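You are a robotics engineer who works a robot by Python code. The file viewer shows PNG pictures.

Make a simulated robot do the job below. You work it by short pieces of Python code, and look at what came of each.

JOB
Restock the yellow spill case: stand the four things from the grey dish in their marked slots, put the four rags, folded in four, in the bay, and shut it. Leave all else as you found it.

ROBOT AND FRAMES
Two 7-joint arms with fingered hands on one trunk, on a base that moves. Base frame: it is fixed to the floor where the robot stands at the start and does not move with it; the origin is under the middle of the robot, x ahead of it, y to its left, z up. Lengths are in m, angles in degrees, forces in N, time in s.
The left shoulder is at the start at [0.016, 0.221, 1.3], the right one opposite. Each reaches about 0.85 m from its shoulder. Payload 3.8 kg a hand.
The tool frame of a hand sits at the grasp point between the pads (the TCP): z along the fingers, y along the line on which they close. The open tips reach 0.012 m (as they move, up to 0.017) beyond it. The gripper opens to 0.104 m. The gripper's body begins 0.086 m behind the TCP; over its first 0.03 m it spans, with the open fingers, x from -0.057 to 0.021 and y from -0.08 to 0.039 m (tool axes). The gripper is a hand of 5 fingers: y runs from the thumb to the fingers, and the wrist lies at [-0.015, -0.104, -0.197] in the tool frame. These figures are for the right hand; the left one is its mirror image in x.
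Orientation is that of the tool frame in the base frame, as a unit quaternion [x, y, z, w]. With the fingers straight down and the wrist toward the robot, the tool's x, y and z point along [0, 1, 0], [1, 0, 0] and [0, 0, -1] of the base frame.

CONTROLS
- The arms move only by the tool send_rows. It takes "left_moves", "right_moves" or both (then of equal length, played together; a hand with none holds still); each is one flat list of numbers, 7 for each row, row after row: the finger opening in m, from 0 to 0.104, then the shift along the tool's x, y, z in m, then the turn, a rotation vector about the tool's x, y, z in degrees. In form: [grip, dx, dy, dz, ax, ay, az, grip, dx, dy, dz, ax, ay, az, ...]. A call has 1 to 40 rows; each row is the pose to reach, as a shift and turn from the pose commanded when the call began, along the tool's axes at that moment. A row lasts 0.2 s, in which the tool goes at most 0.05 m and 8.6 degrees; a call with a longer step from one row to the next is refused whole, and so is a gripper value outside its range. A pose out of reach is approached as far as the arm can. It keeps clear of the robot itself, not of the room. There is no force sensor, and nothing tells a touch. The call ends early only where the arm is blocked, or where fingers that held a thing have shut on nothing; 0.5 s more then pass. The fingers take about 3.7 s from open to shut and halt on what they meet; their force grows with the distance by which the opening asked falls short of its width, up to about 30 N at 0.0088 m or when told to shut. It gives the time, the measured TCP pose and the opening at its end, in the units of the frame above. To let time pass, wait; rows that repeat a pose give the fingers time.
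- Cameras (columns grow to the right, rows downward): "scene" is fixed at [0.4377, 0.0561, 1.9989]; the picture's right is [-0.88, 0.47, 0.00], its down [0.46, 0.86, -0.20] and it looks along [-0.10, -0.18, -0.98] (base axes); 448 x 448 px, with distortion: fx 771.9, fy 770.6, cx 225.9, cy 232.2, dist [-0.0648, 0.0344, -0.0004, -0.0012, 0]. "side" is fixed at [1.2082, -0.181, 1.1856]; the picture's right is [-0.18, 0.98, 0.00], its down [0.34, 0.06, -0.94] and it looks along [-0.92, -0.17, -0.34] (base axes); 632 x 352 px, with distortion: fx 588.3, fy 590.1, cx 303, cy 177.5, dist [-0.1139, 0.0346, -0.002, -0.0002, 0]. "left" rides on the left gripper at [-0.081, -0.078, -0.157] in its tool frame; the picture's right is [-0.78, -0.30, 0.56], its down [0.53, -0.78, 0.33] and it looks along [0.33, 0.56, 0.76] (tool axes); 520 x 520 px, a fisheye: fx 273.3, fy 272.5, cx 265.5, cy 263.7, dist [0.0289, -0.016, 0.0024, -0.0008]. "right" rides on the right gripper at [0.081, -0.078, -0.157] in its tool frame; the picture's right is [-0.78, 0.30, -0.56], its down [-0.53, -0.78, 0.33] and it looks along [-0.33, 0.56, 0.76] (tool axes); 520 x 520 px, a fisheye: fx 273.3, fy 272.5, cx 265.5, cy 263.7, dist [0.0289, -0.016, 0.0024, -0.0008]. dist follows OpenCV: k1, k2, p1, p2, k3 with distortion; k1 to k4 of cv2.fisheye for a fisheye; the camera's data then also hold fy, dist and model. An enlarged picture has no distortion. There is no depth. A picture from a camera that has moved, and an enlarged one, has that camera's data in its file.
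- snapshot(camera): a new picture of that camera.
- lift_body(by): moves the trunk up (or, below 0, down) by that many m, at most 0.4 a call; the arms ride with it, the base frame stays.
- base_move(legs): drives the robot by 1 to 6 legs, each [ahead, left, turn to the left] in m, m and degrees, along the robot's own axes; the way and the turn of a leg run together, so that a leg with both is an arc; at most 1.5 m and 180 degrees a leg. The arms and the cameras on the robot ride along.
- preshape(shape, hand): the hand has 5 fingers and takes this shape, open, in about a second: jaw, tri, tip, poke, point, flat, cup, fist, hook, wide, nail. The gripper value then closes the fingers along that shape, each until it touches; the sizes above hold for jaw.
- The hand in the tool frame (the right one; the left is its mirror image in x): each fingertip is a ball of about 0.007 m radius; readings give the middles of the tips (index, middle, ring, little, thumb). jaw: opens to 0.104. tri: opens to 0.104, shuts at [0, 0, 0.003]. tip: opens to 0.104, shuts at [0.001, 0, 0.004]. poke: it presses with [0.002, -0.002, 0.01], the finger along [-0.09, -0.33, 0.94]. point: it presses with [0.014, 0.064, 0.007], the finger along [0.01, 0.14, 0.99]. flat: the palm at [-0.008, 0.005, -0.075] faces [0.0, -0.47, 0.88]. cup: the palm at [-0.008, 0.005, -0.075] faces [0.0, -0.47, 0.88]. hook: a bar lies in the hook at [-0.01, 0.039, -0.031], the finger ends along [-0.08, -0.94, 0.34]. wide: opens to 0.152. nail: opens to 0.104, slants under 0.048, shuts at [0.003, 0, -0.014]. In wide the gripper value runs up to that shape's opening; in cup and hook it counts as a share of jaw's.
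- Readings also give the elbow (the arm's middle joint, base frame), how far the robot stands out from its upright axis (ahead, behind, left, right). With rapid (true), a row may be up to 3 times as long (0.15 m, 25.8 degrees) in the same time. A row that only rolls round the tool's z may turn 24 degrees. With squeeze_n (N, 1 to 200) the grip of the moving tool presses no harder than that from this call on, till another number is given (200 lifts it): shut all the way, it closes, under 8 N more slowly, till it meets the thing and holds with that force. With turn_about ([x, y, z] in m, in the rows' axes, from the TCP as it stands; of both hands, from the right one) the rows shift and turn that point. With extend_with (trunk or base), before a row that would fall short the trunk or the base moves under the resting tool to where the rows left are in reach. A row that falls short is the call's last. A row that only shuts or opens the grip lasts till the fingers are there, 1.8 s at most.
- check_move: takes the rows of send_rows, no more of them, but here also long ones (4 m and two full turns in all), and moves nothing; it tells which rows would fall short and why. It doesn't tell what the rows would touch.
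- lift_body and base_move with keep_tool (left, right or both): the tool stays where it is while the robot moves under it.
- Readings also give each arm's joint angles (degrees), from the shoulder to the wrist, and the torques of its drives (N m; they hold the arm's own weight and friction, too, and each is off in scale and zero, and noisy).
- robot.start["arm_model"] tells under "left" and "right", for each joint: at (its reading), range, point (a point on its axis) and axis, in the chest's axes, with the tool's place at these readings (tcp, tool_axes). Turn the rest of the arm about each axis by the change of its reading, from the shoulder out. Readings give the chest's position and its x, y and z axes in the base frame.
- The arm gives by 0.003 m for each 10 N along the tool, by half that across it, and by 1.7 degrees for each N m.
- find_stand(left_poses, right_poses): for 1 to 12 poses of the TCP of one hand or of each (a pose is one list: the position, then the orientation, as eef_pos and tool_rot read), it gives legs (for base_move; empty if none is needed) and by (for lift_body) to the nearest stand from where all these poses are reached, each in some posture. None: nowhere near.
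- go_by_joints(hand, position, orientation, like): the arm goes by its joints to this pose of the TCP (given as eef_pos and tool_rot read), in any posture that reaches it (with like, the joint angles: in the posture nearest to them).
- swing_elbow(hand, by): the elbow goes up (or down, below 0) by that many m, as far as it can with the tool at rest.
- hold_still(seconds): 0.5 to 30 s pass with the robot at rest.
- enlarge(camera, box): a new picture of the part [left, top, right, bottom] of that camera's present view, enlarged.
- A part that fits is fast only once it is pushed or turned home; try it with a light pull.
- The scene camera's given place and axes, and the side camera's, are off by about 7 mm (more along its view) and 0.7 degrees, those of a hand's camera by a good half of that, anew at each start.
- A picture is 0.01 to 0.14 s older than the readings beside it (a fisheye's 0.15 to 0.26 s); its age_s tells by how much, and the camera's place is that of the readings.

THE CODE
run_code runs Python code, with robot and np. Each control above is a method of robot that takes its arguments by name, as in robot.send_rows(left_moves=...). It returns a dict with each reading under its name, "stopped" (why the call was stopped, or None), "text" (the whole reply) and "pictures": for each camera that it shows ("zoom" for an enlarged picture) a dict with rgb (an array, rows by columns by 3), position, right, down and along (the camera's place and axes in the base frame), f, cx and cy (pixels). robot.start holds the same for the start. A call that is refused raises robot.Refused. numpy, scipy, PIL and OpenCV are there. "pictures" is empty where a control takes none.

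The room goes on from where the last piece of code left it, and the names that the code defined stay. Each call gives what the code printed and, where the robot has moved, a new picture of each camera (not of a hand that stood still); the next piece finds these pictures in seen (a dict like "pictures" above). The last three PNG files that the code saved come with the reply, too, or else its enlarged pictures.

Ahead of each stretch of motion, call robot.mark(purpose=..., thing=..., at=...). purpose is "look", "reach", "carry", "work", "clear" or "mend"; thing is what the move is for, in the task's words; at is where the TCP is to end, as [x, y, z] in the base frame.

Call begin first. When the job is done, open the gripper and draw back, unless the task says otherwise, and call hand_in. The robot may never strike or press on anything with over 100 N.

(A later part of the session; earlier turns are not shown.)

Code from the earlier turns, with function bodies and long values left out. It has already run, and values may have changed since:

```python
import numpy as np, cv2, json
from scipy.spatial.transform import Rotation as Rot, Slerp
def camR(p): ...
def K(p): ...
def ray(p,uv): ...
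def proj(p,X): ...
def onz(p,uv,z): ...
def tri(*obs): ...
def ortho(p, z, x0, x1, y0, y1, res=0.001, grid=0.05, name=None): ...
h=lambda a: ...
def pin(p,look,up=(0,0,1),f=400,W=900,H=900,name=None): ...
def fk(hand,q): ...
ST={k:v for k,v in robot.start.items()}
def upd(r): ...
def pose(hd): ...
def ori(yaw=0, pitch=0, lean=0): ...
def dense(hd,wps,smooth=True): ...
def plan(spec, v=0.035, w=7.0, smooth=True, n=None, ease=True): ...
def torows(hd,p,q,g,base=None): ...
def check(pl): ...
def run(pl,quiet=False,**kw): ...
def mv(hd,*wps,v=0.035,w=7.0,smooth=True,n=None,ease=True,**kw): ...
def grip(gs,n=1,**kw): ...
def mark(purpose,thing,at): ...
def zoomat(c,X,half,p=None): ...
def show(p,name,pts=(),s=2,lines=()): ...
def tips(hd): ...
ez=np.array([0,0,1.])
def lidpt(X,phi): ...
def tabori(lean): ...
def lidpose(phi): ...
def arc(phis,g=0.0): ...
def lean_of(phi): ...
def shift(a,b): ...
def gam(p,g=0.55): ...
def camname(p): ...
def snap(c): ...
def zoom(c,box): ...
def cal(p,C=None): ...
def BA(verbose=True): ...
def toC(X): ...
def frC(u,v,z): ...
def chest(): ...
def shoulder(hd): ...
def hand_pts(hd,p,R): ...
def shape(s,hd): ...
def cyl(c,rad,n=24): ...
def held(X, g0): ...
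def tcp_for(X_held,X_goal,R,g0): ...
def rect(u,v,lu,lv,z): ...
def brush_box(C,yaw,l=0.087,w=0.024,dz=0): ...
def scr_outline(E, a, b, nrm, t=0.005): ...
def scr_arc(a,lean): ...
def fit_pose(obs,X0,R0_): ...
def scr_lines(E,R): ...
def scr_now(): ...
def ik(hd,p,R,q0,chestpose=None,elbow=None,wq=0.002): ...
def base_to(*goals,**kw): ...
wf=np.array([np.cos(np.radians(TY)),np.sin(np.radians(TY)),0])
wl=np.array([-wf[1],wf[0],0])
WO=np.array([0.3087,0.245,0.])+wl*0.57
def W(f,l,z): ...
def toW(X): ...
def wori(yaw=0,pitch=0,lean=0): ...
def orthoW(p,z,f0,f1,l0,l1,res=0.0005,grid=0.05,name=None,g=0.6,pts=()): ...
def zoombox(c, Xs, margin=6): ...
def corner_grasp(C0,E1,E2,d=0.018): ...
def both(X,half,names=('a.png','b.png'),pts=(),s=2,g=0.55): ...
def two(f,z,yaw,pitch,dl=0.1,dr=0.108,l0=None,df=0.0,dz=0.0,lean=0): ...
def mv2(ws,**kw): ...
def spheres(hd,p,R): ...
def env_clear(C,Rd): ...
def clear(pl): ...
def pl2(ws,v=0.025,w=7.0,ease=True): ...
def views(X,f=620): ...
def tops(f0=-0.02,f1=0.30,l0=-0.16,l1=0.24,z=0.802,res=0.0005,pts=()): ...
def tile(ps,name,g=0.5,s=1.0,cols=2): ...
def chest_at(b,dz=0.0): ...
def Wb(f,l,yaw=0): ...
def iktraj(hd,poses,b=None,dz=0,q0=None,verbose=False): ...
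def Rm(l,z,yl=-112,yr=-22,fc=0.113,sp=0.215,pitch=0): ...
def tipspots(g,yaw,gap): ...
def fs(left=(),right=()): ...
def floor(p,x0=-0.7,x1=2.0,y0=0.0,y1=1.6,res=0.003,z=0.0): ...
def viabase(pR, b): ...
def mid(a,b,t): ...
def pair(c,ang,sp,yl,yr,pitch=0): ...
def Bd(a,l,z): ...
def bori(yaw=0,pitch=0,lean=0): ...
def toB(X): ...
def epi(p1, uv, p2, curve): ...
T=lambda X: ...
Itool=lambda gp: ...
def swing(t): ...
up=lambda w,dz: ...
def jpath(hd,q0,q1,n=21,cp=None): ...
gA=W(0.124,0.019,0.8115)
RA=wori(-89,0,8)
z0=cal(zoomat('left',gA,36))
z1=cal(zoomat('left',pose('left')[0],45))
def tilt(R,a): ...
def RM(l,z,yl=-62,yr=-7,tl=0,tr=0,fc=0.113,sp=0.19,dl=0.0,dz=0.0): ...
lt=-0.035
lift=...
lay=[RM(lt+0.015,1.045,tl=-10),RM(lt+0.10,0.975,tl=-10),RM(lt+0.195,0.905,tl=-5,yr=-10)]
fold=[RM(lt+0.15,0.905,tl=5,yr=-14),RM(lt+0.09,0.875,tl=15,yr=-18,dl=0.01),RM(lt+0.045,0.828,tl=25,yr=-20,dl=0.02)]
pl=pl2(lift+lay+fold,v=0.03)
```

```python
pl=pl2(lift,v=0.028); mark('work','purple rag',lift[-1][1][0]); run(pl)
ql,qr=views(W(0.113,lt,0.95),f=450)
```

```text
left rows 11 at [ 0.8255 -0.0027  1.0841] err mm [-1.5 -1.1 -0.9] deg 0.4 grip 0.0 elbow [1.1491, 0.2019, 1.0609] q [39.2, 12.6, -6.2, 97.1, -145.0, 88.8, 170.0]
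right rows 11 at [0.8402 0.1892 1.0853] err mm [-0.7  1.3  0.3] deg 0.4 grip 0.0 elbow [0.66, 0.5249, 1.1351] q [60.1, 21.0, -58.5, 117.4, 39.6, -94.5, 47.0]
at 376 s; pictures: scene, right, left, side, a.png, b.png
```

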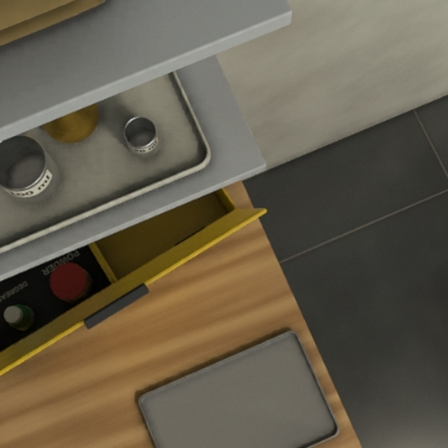

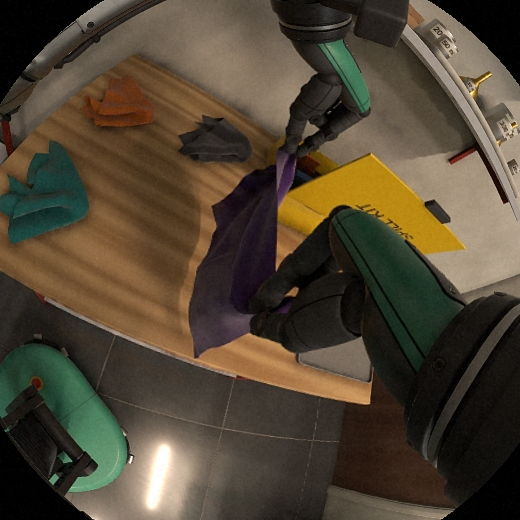

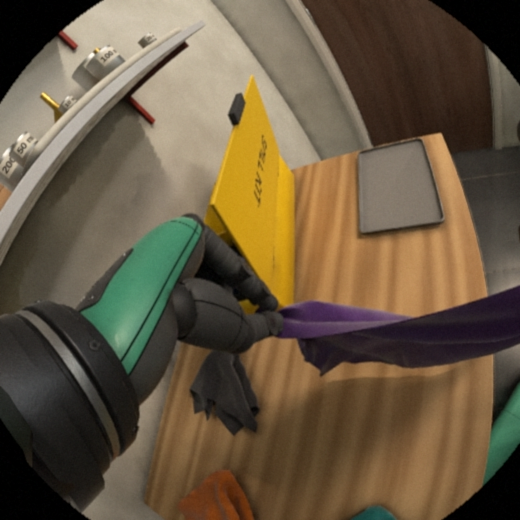

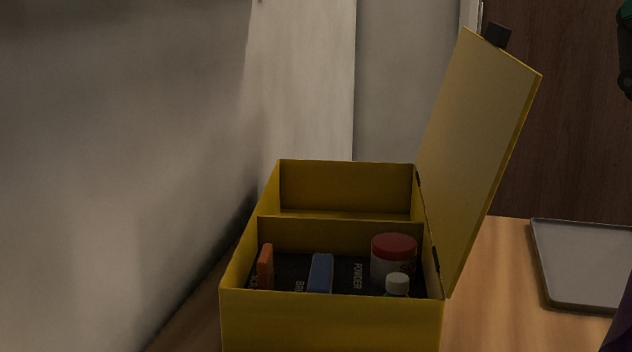

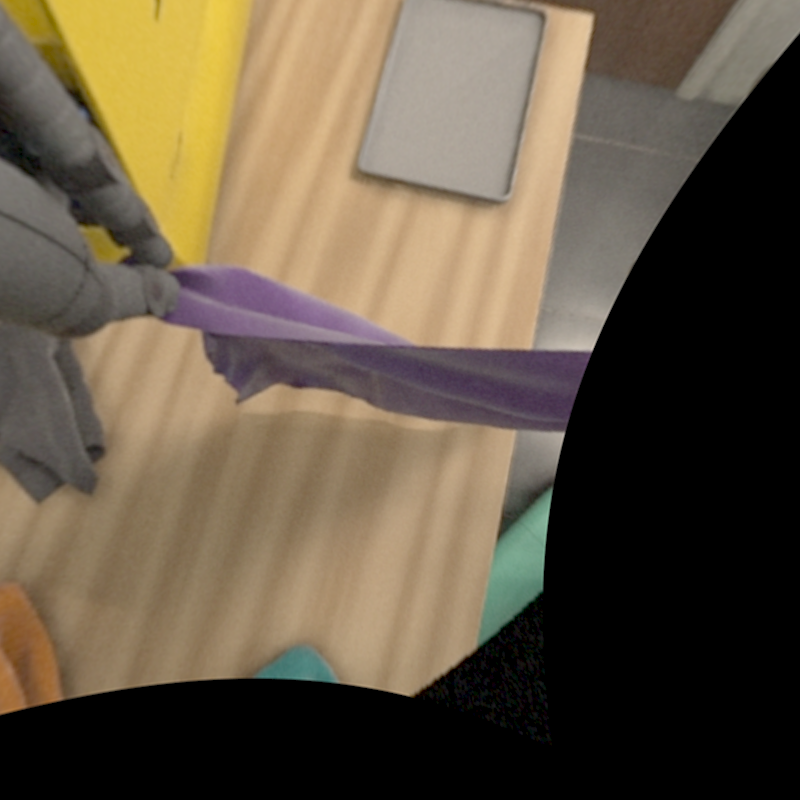

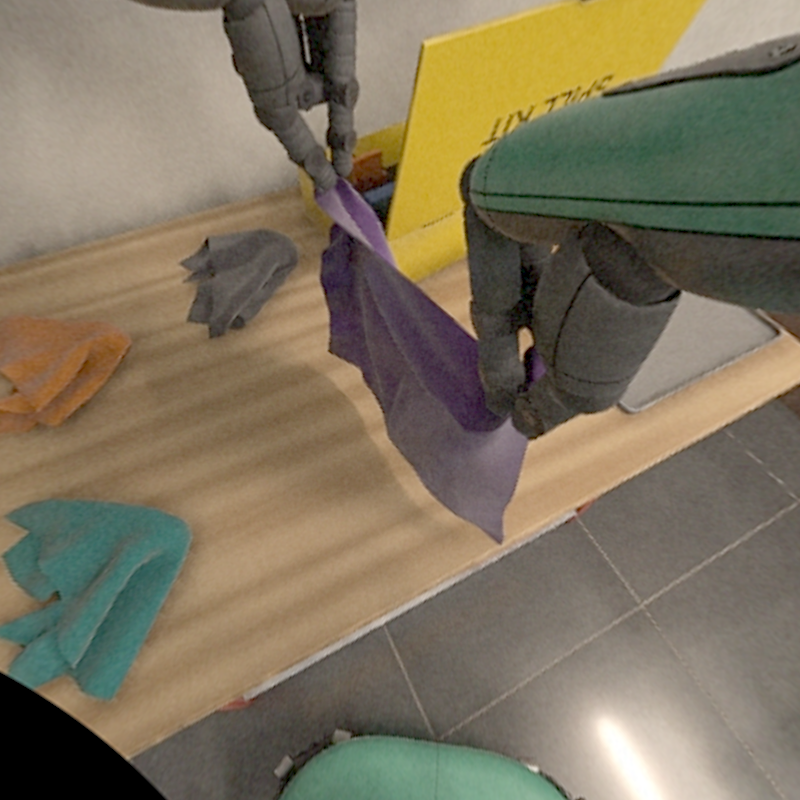

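```python
B,res=tri((ql,(237,402)),(qr,(330,351))); print(toW(B),res)
for z in (0.82,0.835,0.85,0.87): C=onz(qr,(501,543),z); print(toW(C),np.linalg.norm(C-B).round(3),np.linalg.norm(C-pose('right')[0]).round(3))
z1=cal(zoomat('left',W(0.11,lt,1.0),150)); z2=cal(zoomat('right',pose('right')[0]-ez*0.02,60)); z3=cal(zoomat('left',pose('left')[0]-ez*0.01,50)); z4=cal(zoomat('right',pose('left')[0]-ez*0.02,44))
tile([z1,z2,z3,z4],'a.png',g=0.45)
```

```text
[ 0.2496 -0.0207  0.8688] [0.001 0.001]
[ 0.0045 -0.0843  0.82  ] 0.258 0.27
[ 0.0024 -0.0794  0.835 ] 0.256 0.254
[ 0.0002 -0.0746  0.85  ] 0.256 0.239
[-0.0026 -0.0681  0.87  ] 0.257 0.219
at 377 s; pictures: a.png
```

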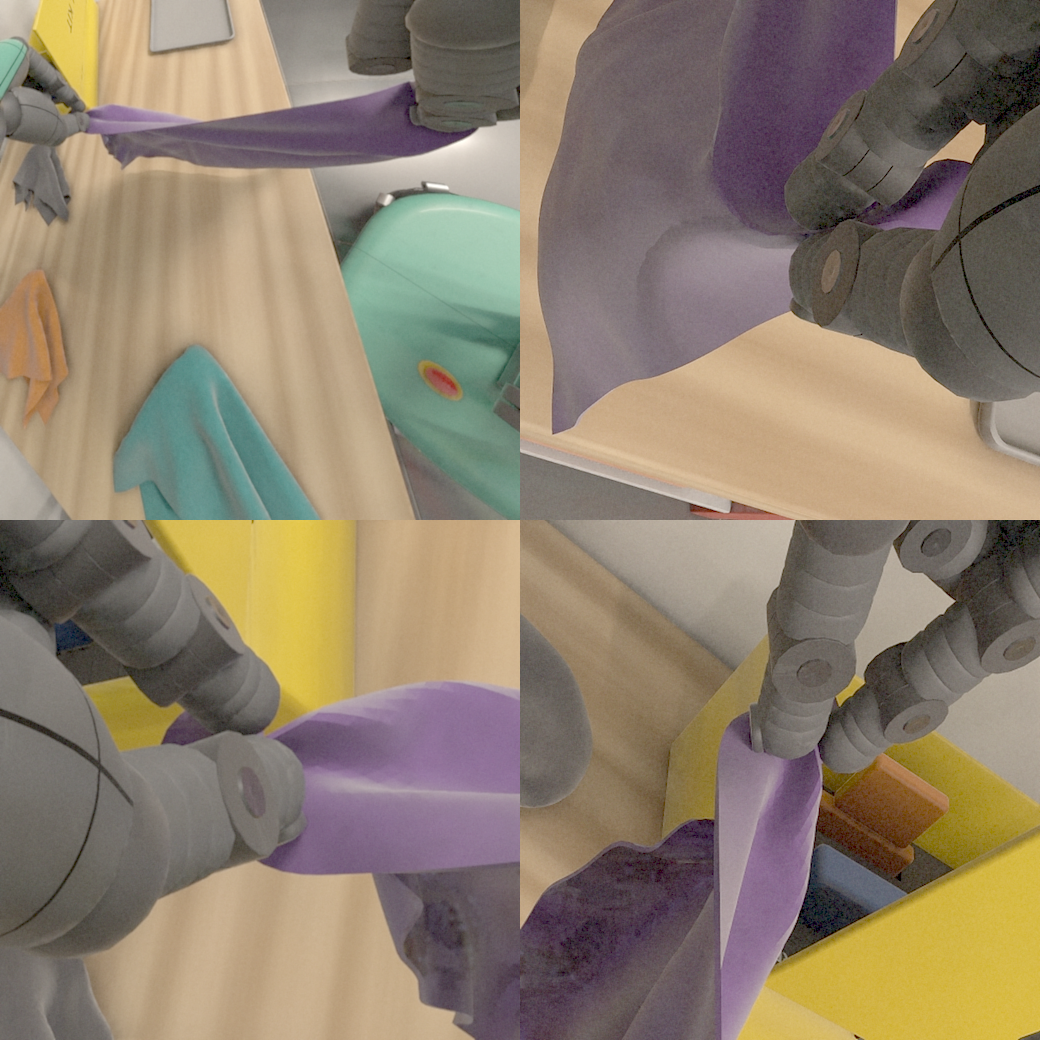

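```python
FC=0.093
lay=[RM(lt+0.008,1.045,tl=-10,fc=FC,dz=-0.012,yl=-66),RM(lt+0.10,0.972,tl=-10,fc=FC,dz=-0.008,yl=-68),RM(lt+0.20,0.905,tl=-5,yr=-10,fc=FC,yl=-70)]
pl=pl2(lay,v=[0.015,0.025,0.025]); clear(pl); r=check(pl)
if 'every row' in r['text']:
    mark('work','purple rag',lay[-1][1][0]); run(pl)
sl,sr=tops(f0=-0.06,f1=0.30,l0=-0.16,l1=0.22)
```

```text
clear {'lid': 0.086, 'shelf': 0.119, 'wall': 0.376, 'case': 0.218, 'hands': 0.058}
every row is in reach
left fingertips at the last pose, as now bent (base frame): [[1.023, 0.004, 0.901], [1.038, -0.003, 0.964], [1.046, -0.018, 0.969], [1.05, -0.03, 0.973], [1.038, 0.006, 0.9]]
right fingertips at the last pose, as now bent (base frame): [[1.044, 0.192, 0.901], [1.033, 0.198, 0.961], [1.018, 0.204, 0.968], [1.007, 0.208, 0.973], [1.039, 0.206, 0.9]]
left rows 15 at [1.0287 0.005  0.905 ] err mm [0.7 1.3 0. ] deg 0.3 grip 0.0 elbow [1.312, 0.293, 1.01] q [1.0, 25.5, 13.7, 106.0, -126.0, 77.6, 141.4]
right rows 15 at [1.041  0.1925 0.9041] err mm [-0.9 -0.7 -0.9] deg 0.4 grip 0.0 elbow [0.79, 0.489, 1.0551] q [43.6, -2.6, -86.2, 100.2, 7.5, -89.3, 68.1]
at 381 s; pictures: scene, right, left, side, a.png, b.png
```

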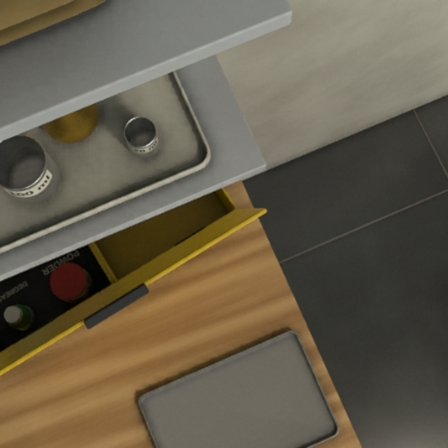

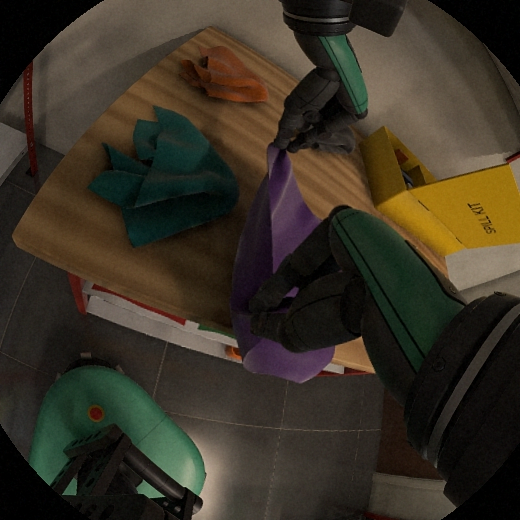

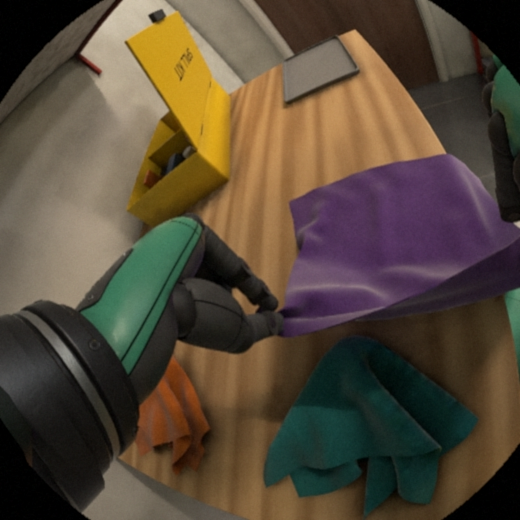

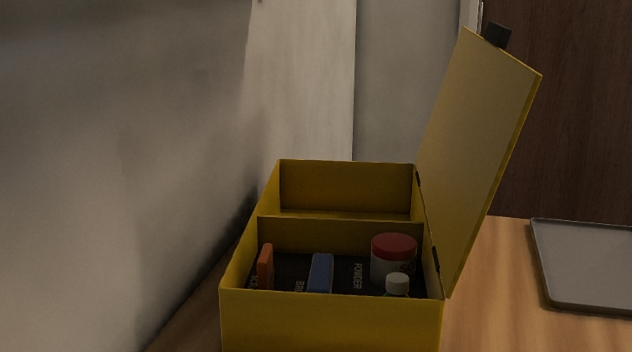

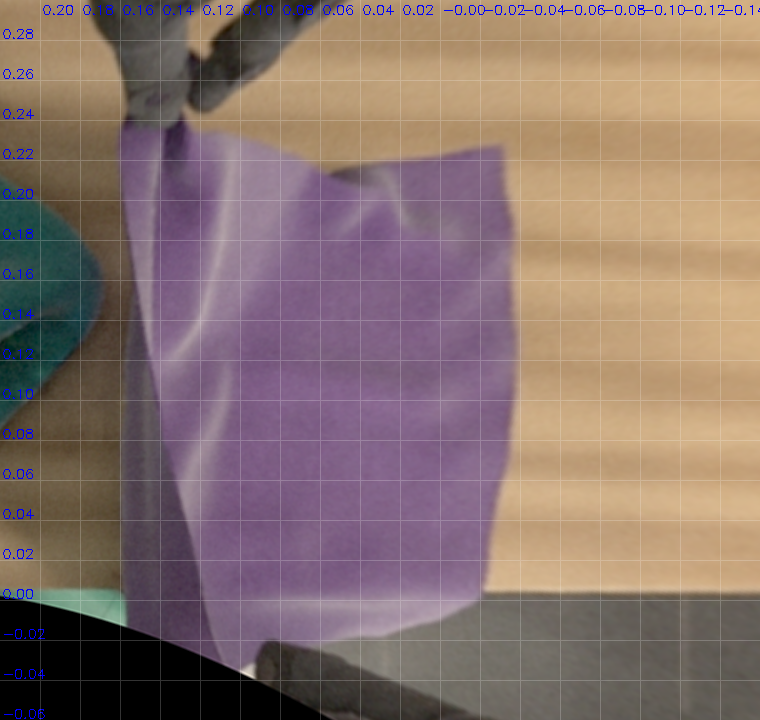

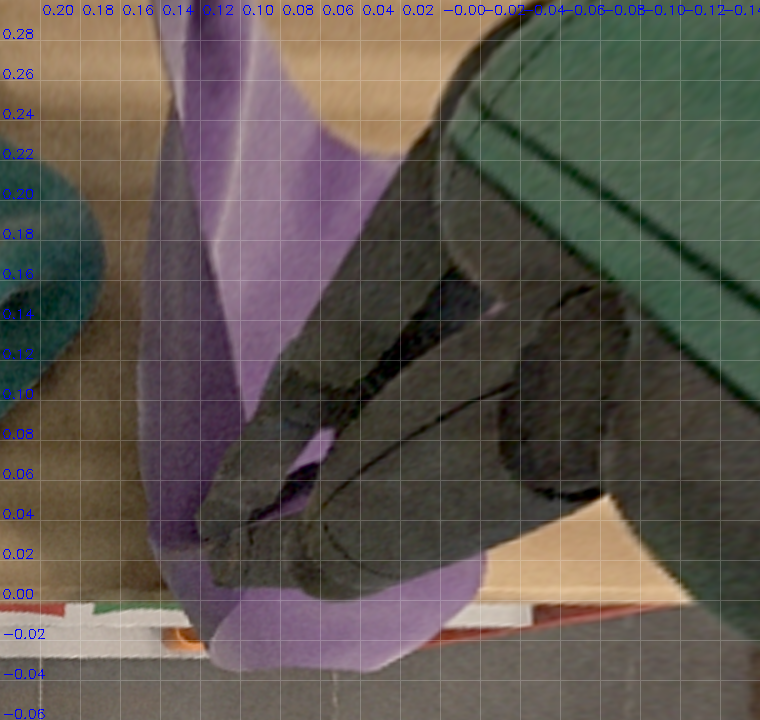

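```python
FC=0.10
fold=[RM(0.125,0.912,tl=5,yl=-68,yr=-16,fc=FC),RM(0.07,0.882,tl=16,yl=-66,yr=-22,dl=0.006,fc=FC),RM(0.025,0.84,tl=24,yl=-66,yr=-26,dl=0.012,fc=FC)]
pl=pl2(fold,v=0.018); clear(pl); r=check(pl)
if 'every row' in r['text']:
    mark('work','purple rag',fold[-1][1][0]); run(pl)
sl,sr=tops(f0=-0.06,f1=0.28,l0=-0.12,l1=0.20)
```

```text
clear {'lid': 0.137, 'shelf': 0.168, 'wall': 0.389, 'case': 0.145, 'hands': 0.054}
every row is in reach
left fingertips at the last pose, as now bent (base frame): [[0.897, 0.005, 0.834], [0.88, 0.001, 0.896], [0.885, -0.014, 0.906], [0.888, -0.025, 0.913], [0.91, 0.008, 0.841]]
right fingertips at the last pose, as now bent (base frame): [[0.905, 0.195, 0.837], [0.896, 0.204, 0.897], [0.883, 0.213, 0.904], [0.873, 0.22, 0.909], [0.904, 0.209, 0.836]]
left rows 11 at [0.8992 0.0062 0.8403] err mm [-0.6  0.1  0.3] deg 0.4 grip 0.0 elbow [1.178, 0.2291, 1.0321] q [30.0, 15.2, -21.3, 78.3, -161.4, 82.9, 162.3]
right rows 11 at [0.9019 0.1958 0.8392] err mm [ 0.2 -0.6 -0.8] deg 0.3 grip 0.0 elbow [0.73, 0.5469, 1.0479] q [41.1, 13.7, -82.2, 99.8, 4.6, -81.5, 75.6]
at 384 s; pictures: scene, right, left, side, a.png, b.png
```

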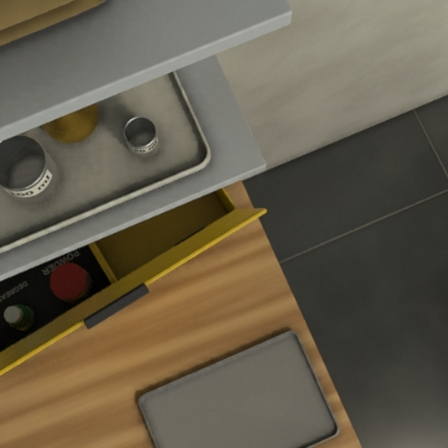

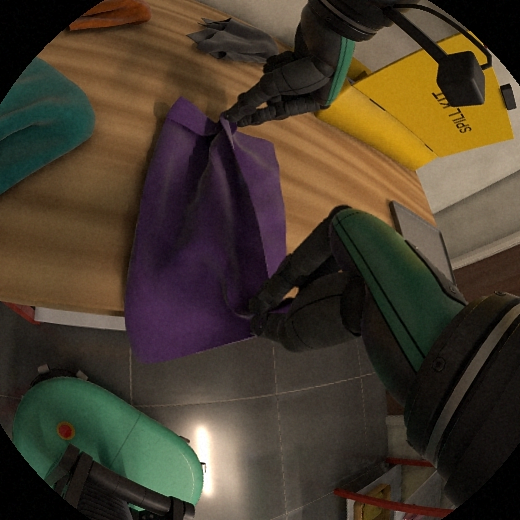

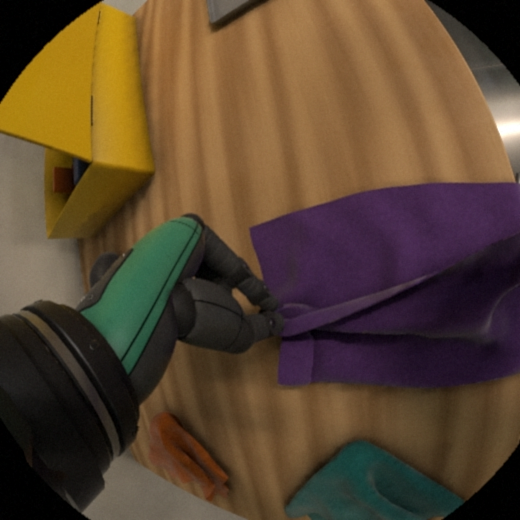

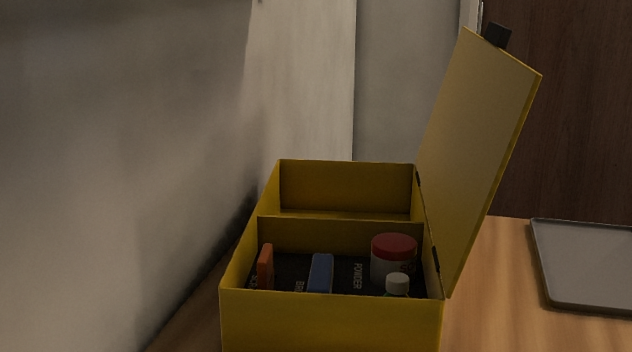

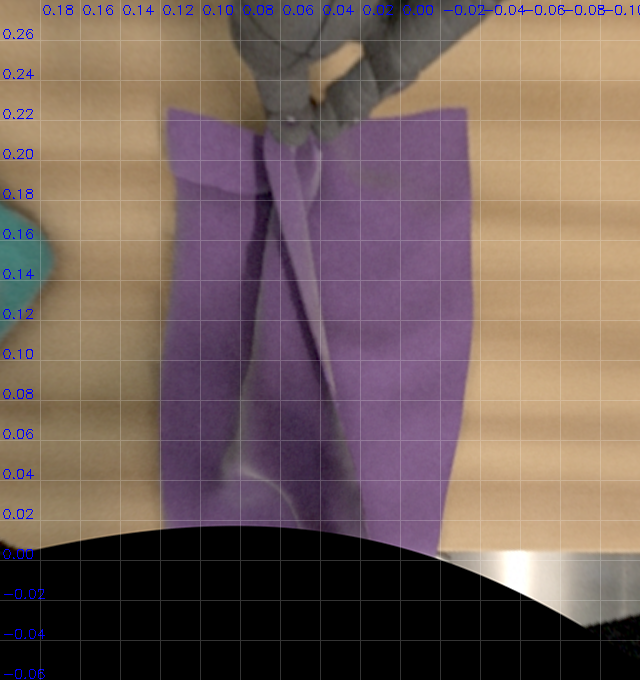

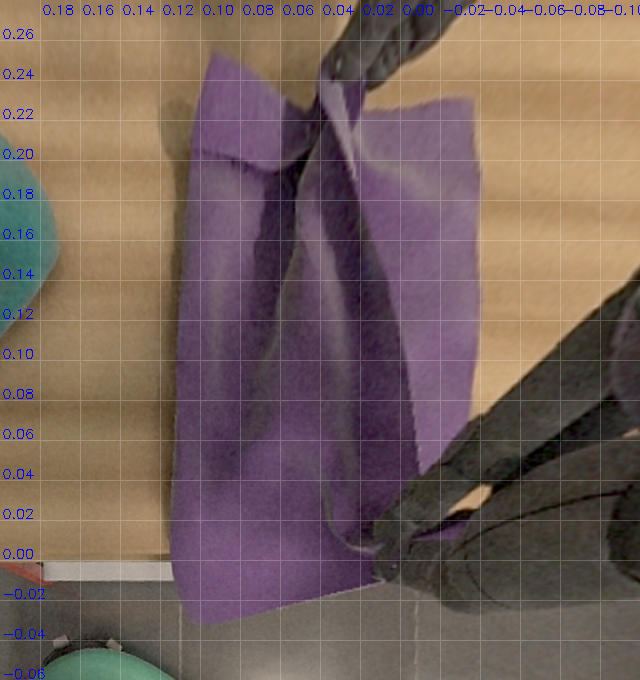

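```python
z1=cal(zoomat('left',W(0.2,0.07,0.815),70)); z2=cal(zoomat('right',W(0.2,0.06,0.815),50)); z3=cal(zoomat('right',W(-0.01,0.06,0.80),90)); z4=cal(zoomat('left',W(0.1,0.04,0.82),130))
show(gam(z1,0.45),'a.png'); show(gam(z2,0.45),'b.png'); show(gam(z3,0.45),'c.png')
```

```text
at 384 s; pictures: a.png, b.png, c.png
```

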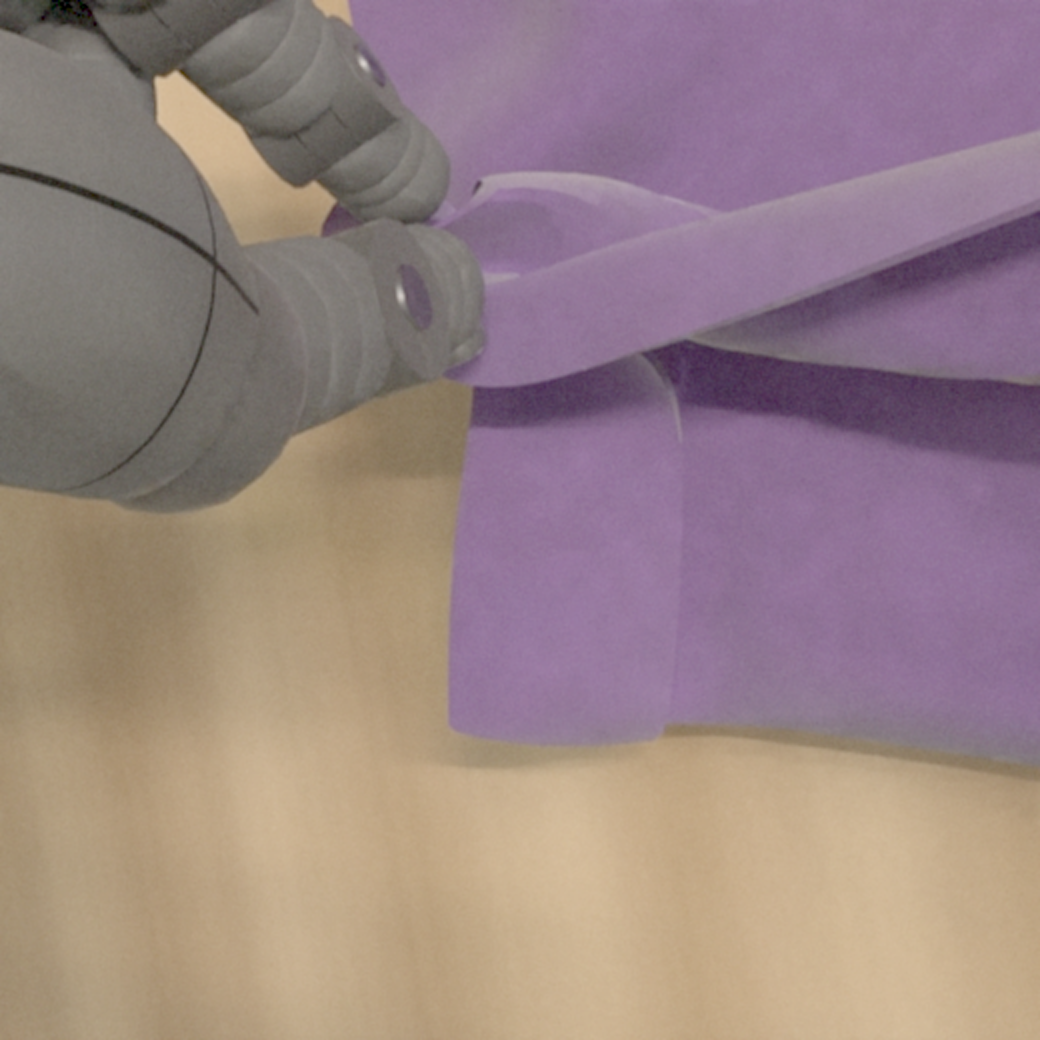

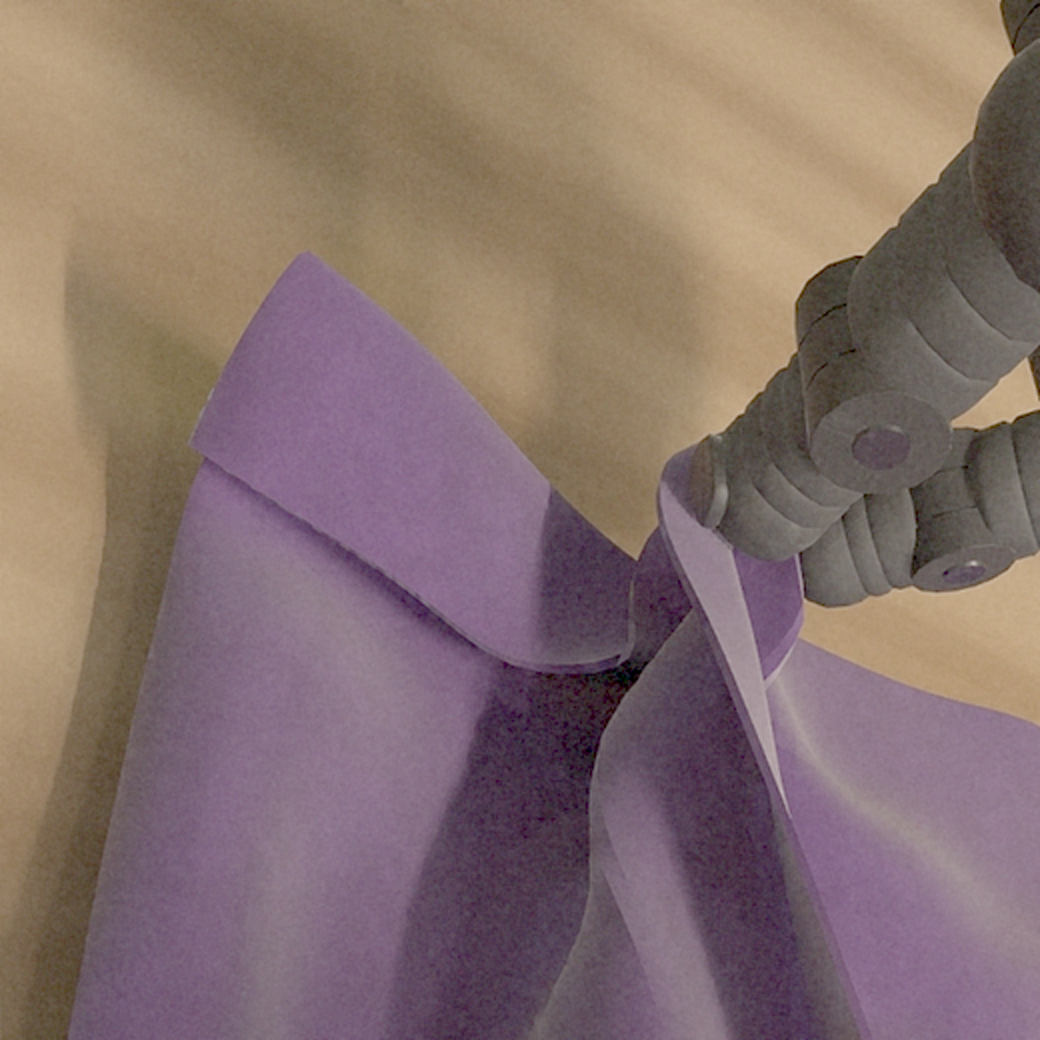

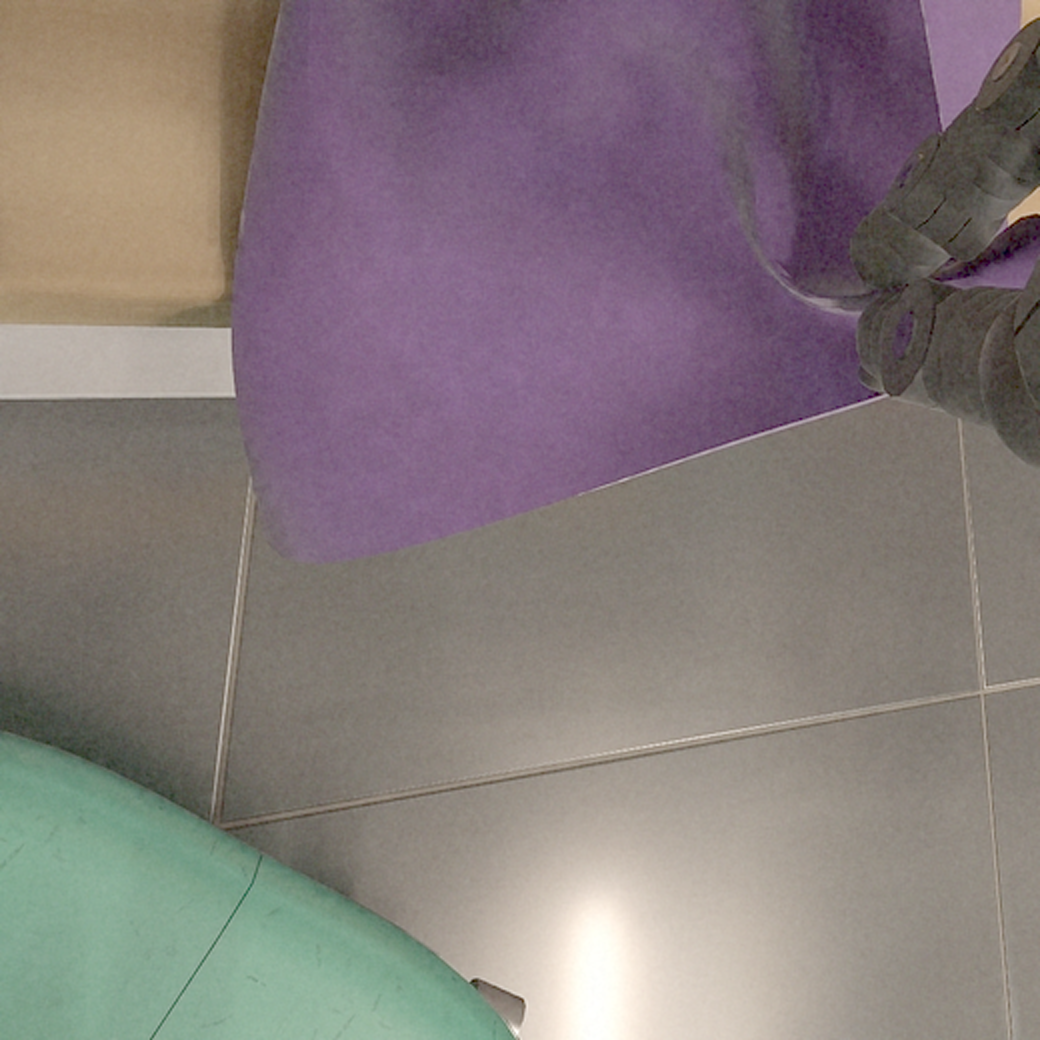

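```python
FC=0.099
upw=[RM(0.07,0.92,tl=10,yl=-68,yr=-18,fc=FC),RM(0.11,1.02,tl=-5,yl=-68,yr=-10,fc=FC),RM(0.145,1.09,tl=-10,yl=-68,yr=-7,fc=FC,dz=-0.005)]
lay=[RM(0.137,1.045,tl=-8,fc=FC,dz=-0.012,yl=-68),RM(0.045,0.972,tl=-3,fc=FC,dz=-0.008,yl=-68),RM(-0.06,0.905,tl=0,yr=-10,fc=FC,yl=-68)]
pl=pl2(upw+lay,v=0.028); clear(pl); r=check(pl)
if 'every row' in r['text']:
    mark('mend','purple rag',upw[-1][1][0]); run(pl2(upw,v=0.028))
ql,qr=views(W(0.11,0.14,0.95),f=450)
```

```text
clear {'lid': 0.073, 'shelf': 0.123, 'wall': 0.389, 'case': 0.121, 'hands': 0.056}
every row is in reach
left fingertips at the last pose, as now bent (base frame): [[0.799, 0.014, 0.901], [0.808, 0.007, 0.964], [0.816, -0.008, 0.97], [0.82, -0.019, 0.975], [0.813, 0.016, 0.901]]
right fingertips at the last pose, as now bent (base frame): [[0.82, 0.203, 0.903], [0.809, 0.209, 0.963], [0.794, 0.215, 0.97], [0.783, 0.219, 0.974], [0.815, 0.217, 0.902]]
left rows 11 at [ 1.0078 -0.0014  1.0856] err mm [ 0.2 -0.6  0.6] deg 0.2 grip 0.0 elbow [1.264, 0.222, 1.036] q [20.8, 26.5, 17.3, 114.2, -122.7, 98.9, 157.5]
right rows 11 at [1.0222 0.1892 1.0903] err mm [0.7 0.6 0.3] deg 0.3 grip 0.0 elbow [0.7531, 0.426, 1.1608] q [68.0, -4.9, -73.7, 110.5, 34.6, -104.1, 68.1]
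at 387 s; pictures: scene, right, left, side, a.png, b.png
```

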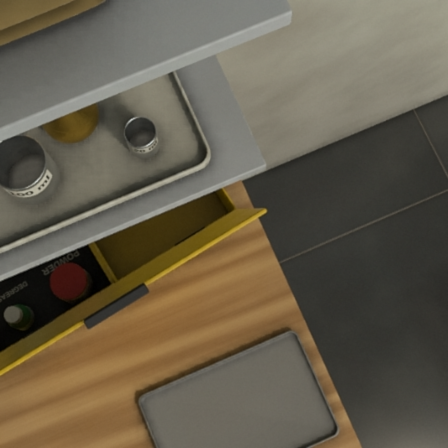

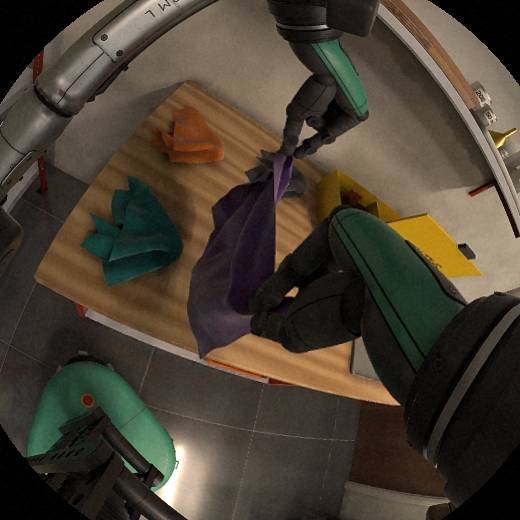

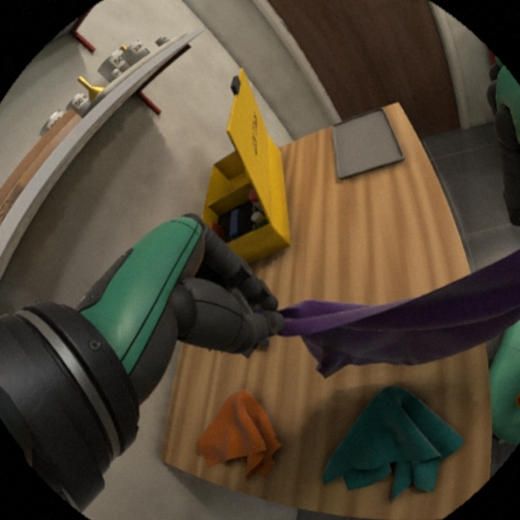

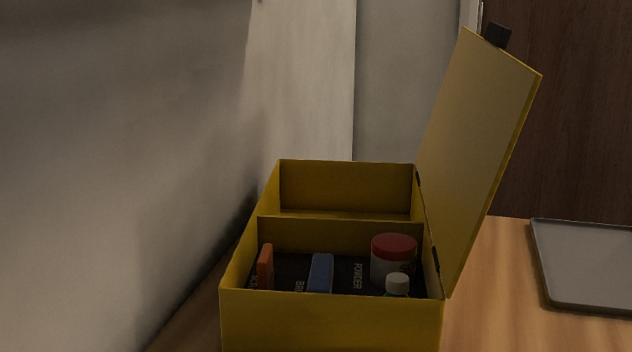

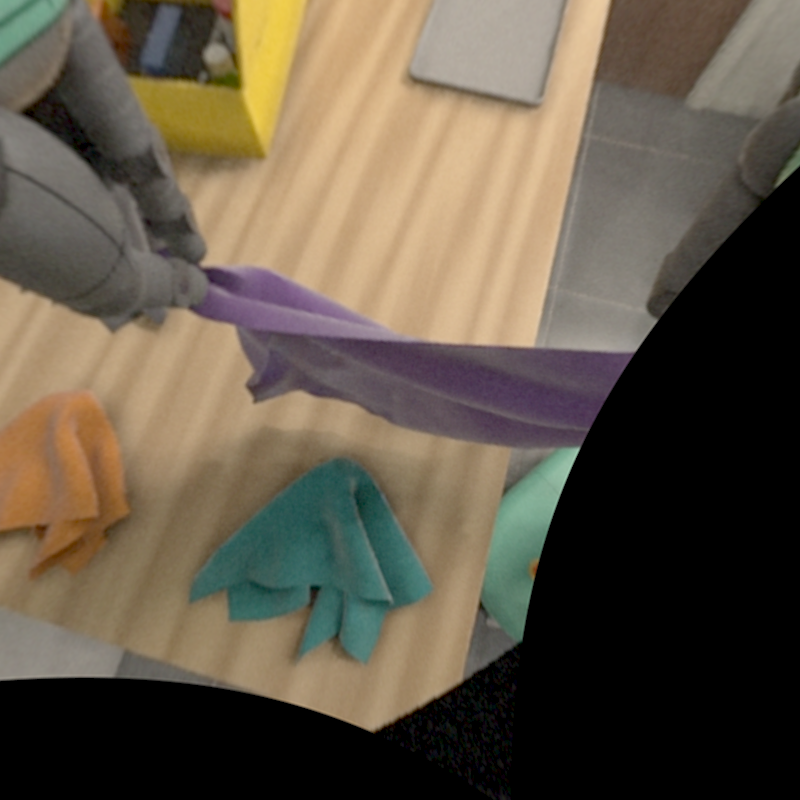

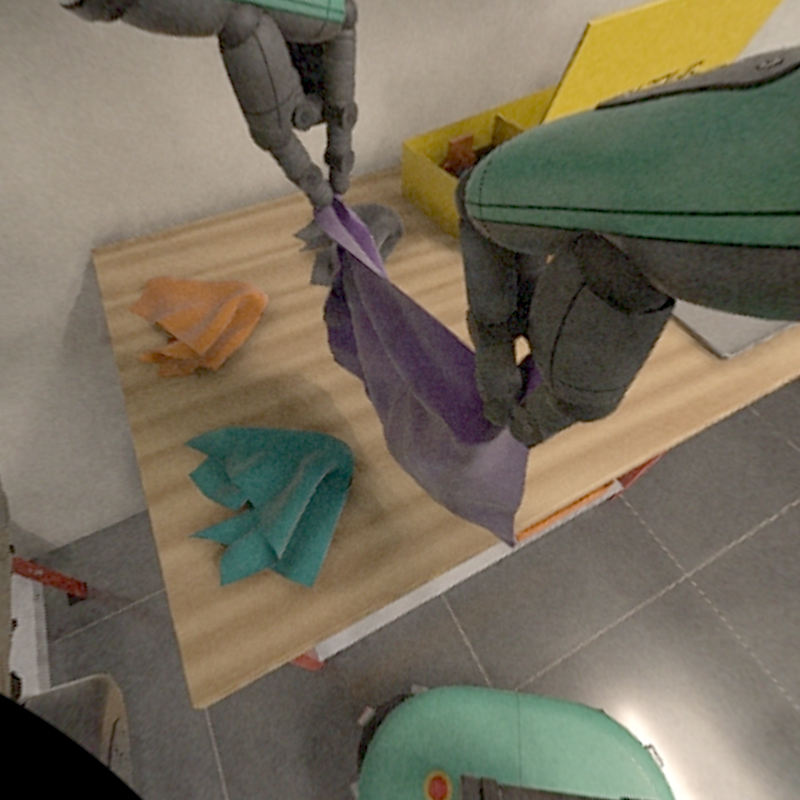

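```python
lay=[RM(0.137,1.045,tl=-8,fc=0.092,dz=-0.012,yl=-68),RM(0.045,0.972,tl=-3,fc=0.098,dz=-0.008,yl=-68),RM(-0.06,0.905,tl=0,yr=-10,fc=0.104,yl=-68)]
pl=pl2(lay,v=[0.015,0.025,0.025]); clear(pl)
mark('work','purple rag',lay[-1][1][0]); run(pl)
sl,sr=tops(f0=-0.08,f1=0.30,l0=-0.14,l1=0.22)
```

```text
clear {'lid': 0.07, 'shelf': 0.124, 'wall': 0.385, 'case': 0.117, 'hands': 0.058}
left rows 15 at [0.8031 0.0099 0.9039] err mm [ 0.3  0.7 -1.1] deg 0.3 grip 0.0 elbow [1.1619, 0.2269, 1.0371] q [32.3, 12.6, -17.8, 80.4, -148.2, 70.7, 161.2]
right rows 15 at [0.8155 0.1977 0.9054] err mm [-1.2 -1.   0.4] deg 0.3 grip 0.0 elbow [0.6361, 0.5689, 1.1348] q [60.8, 31.6, -86.6, 110.1, 28.2, -66.8, 61.9]
at 391 s; pictures: scene, right, left, side, a.png, b.png
```

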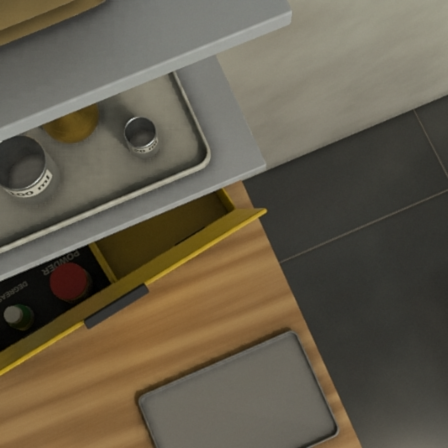

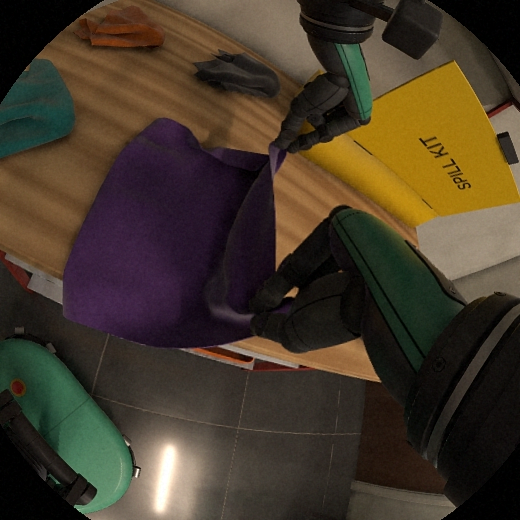

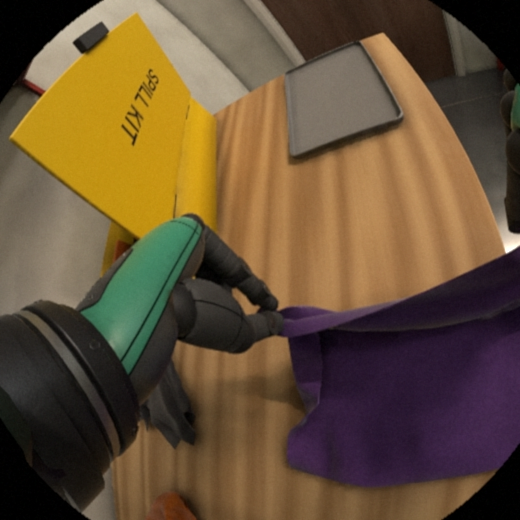

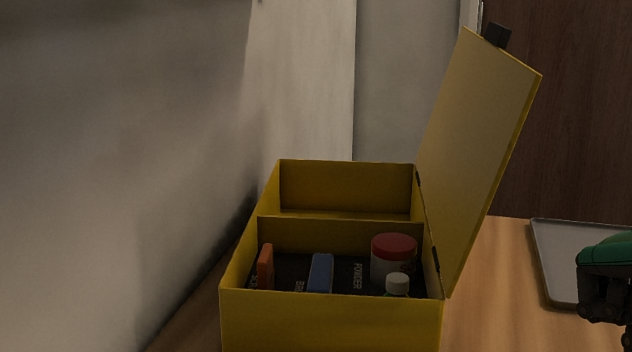

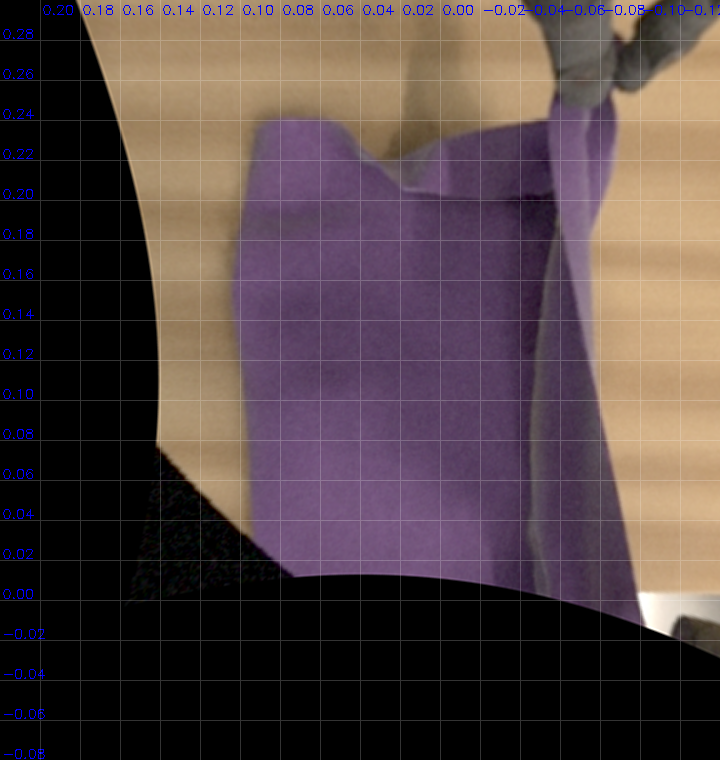

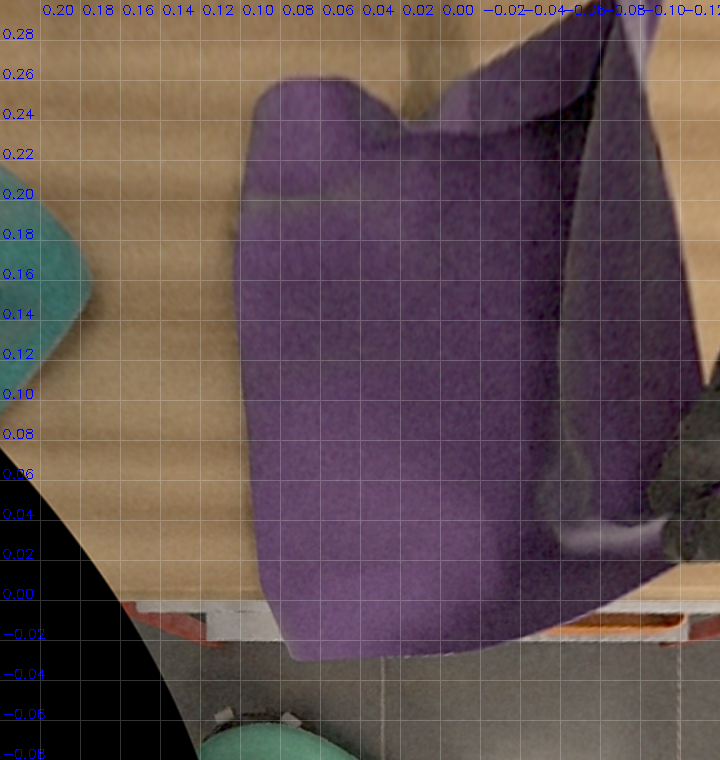

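```python
z1=cal(zoomat('left',W(0.22,0.04,0.815),85)); z2=cal(zoomat('right',W(0.22,0.03,0.825),65))
show(gam(z1,0.42),'a.png'); show(gam(z2,0.42),'b.png')
```

```text
at 391 s; pictures: a.png, b.png
```

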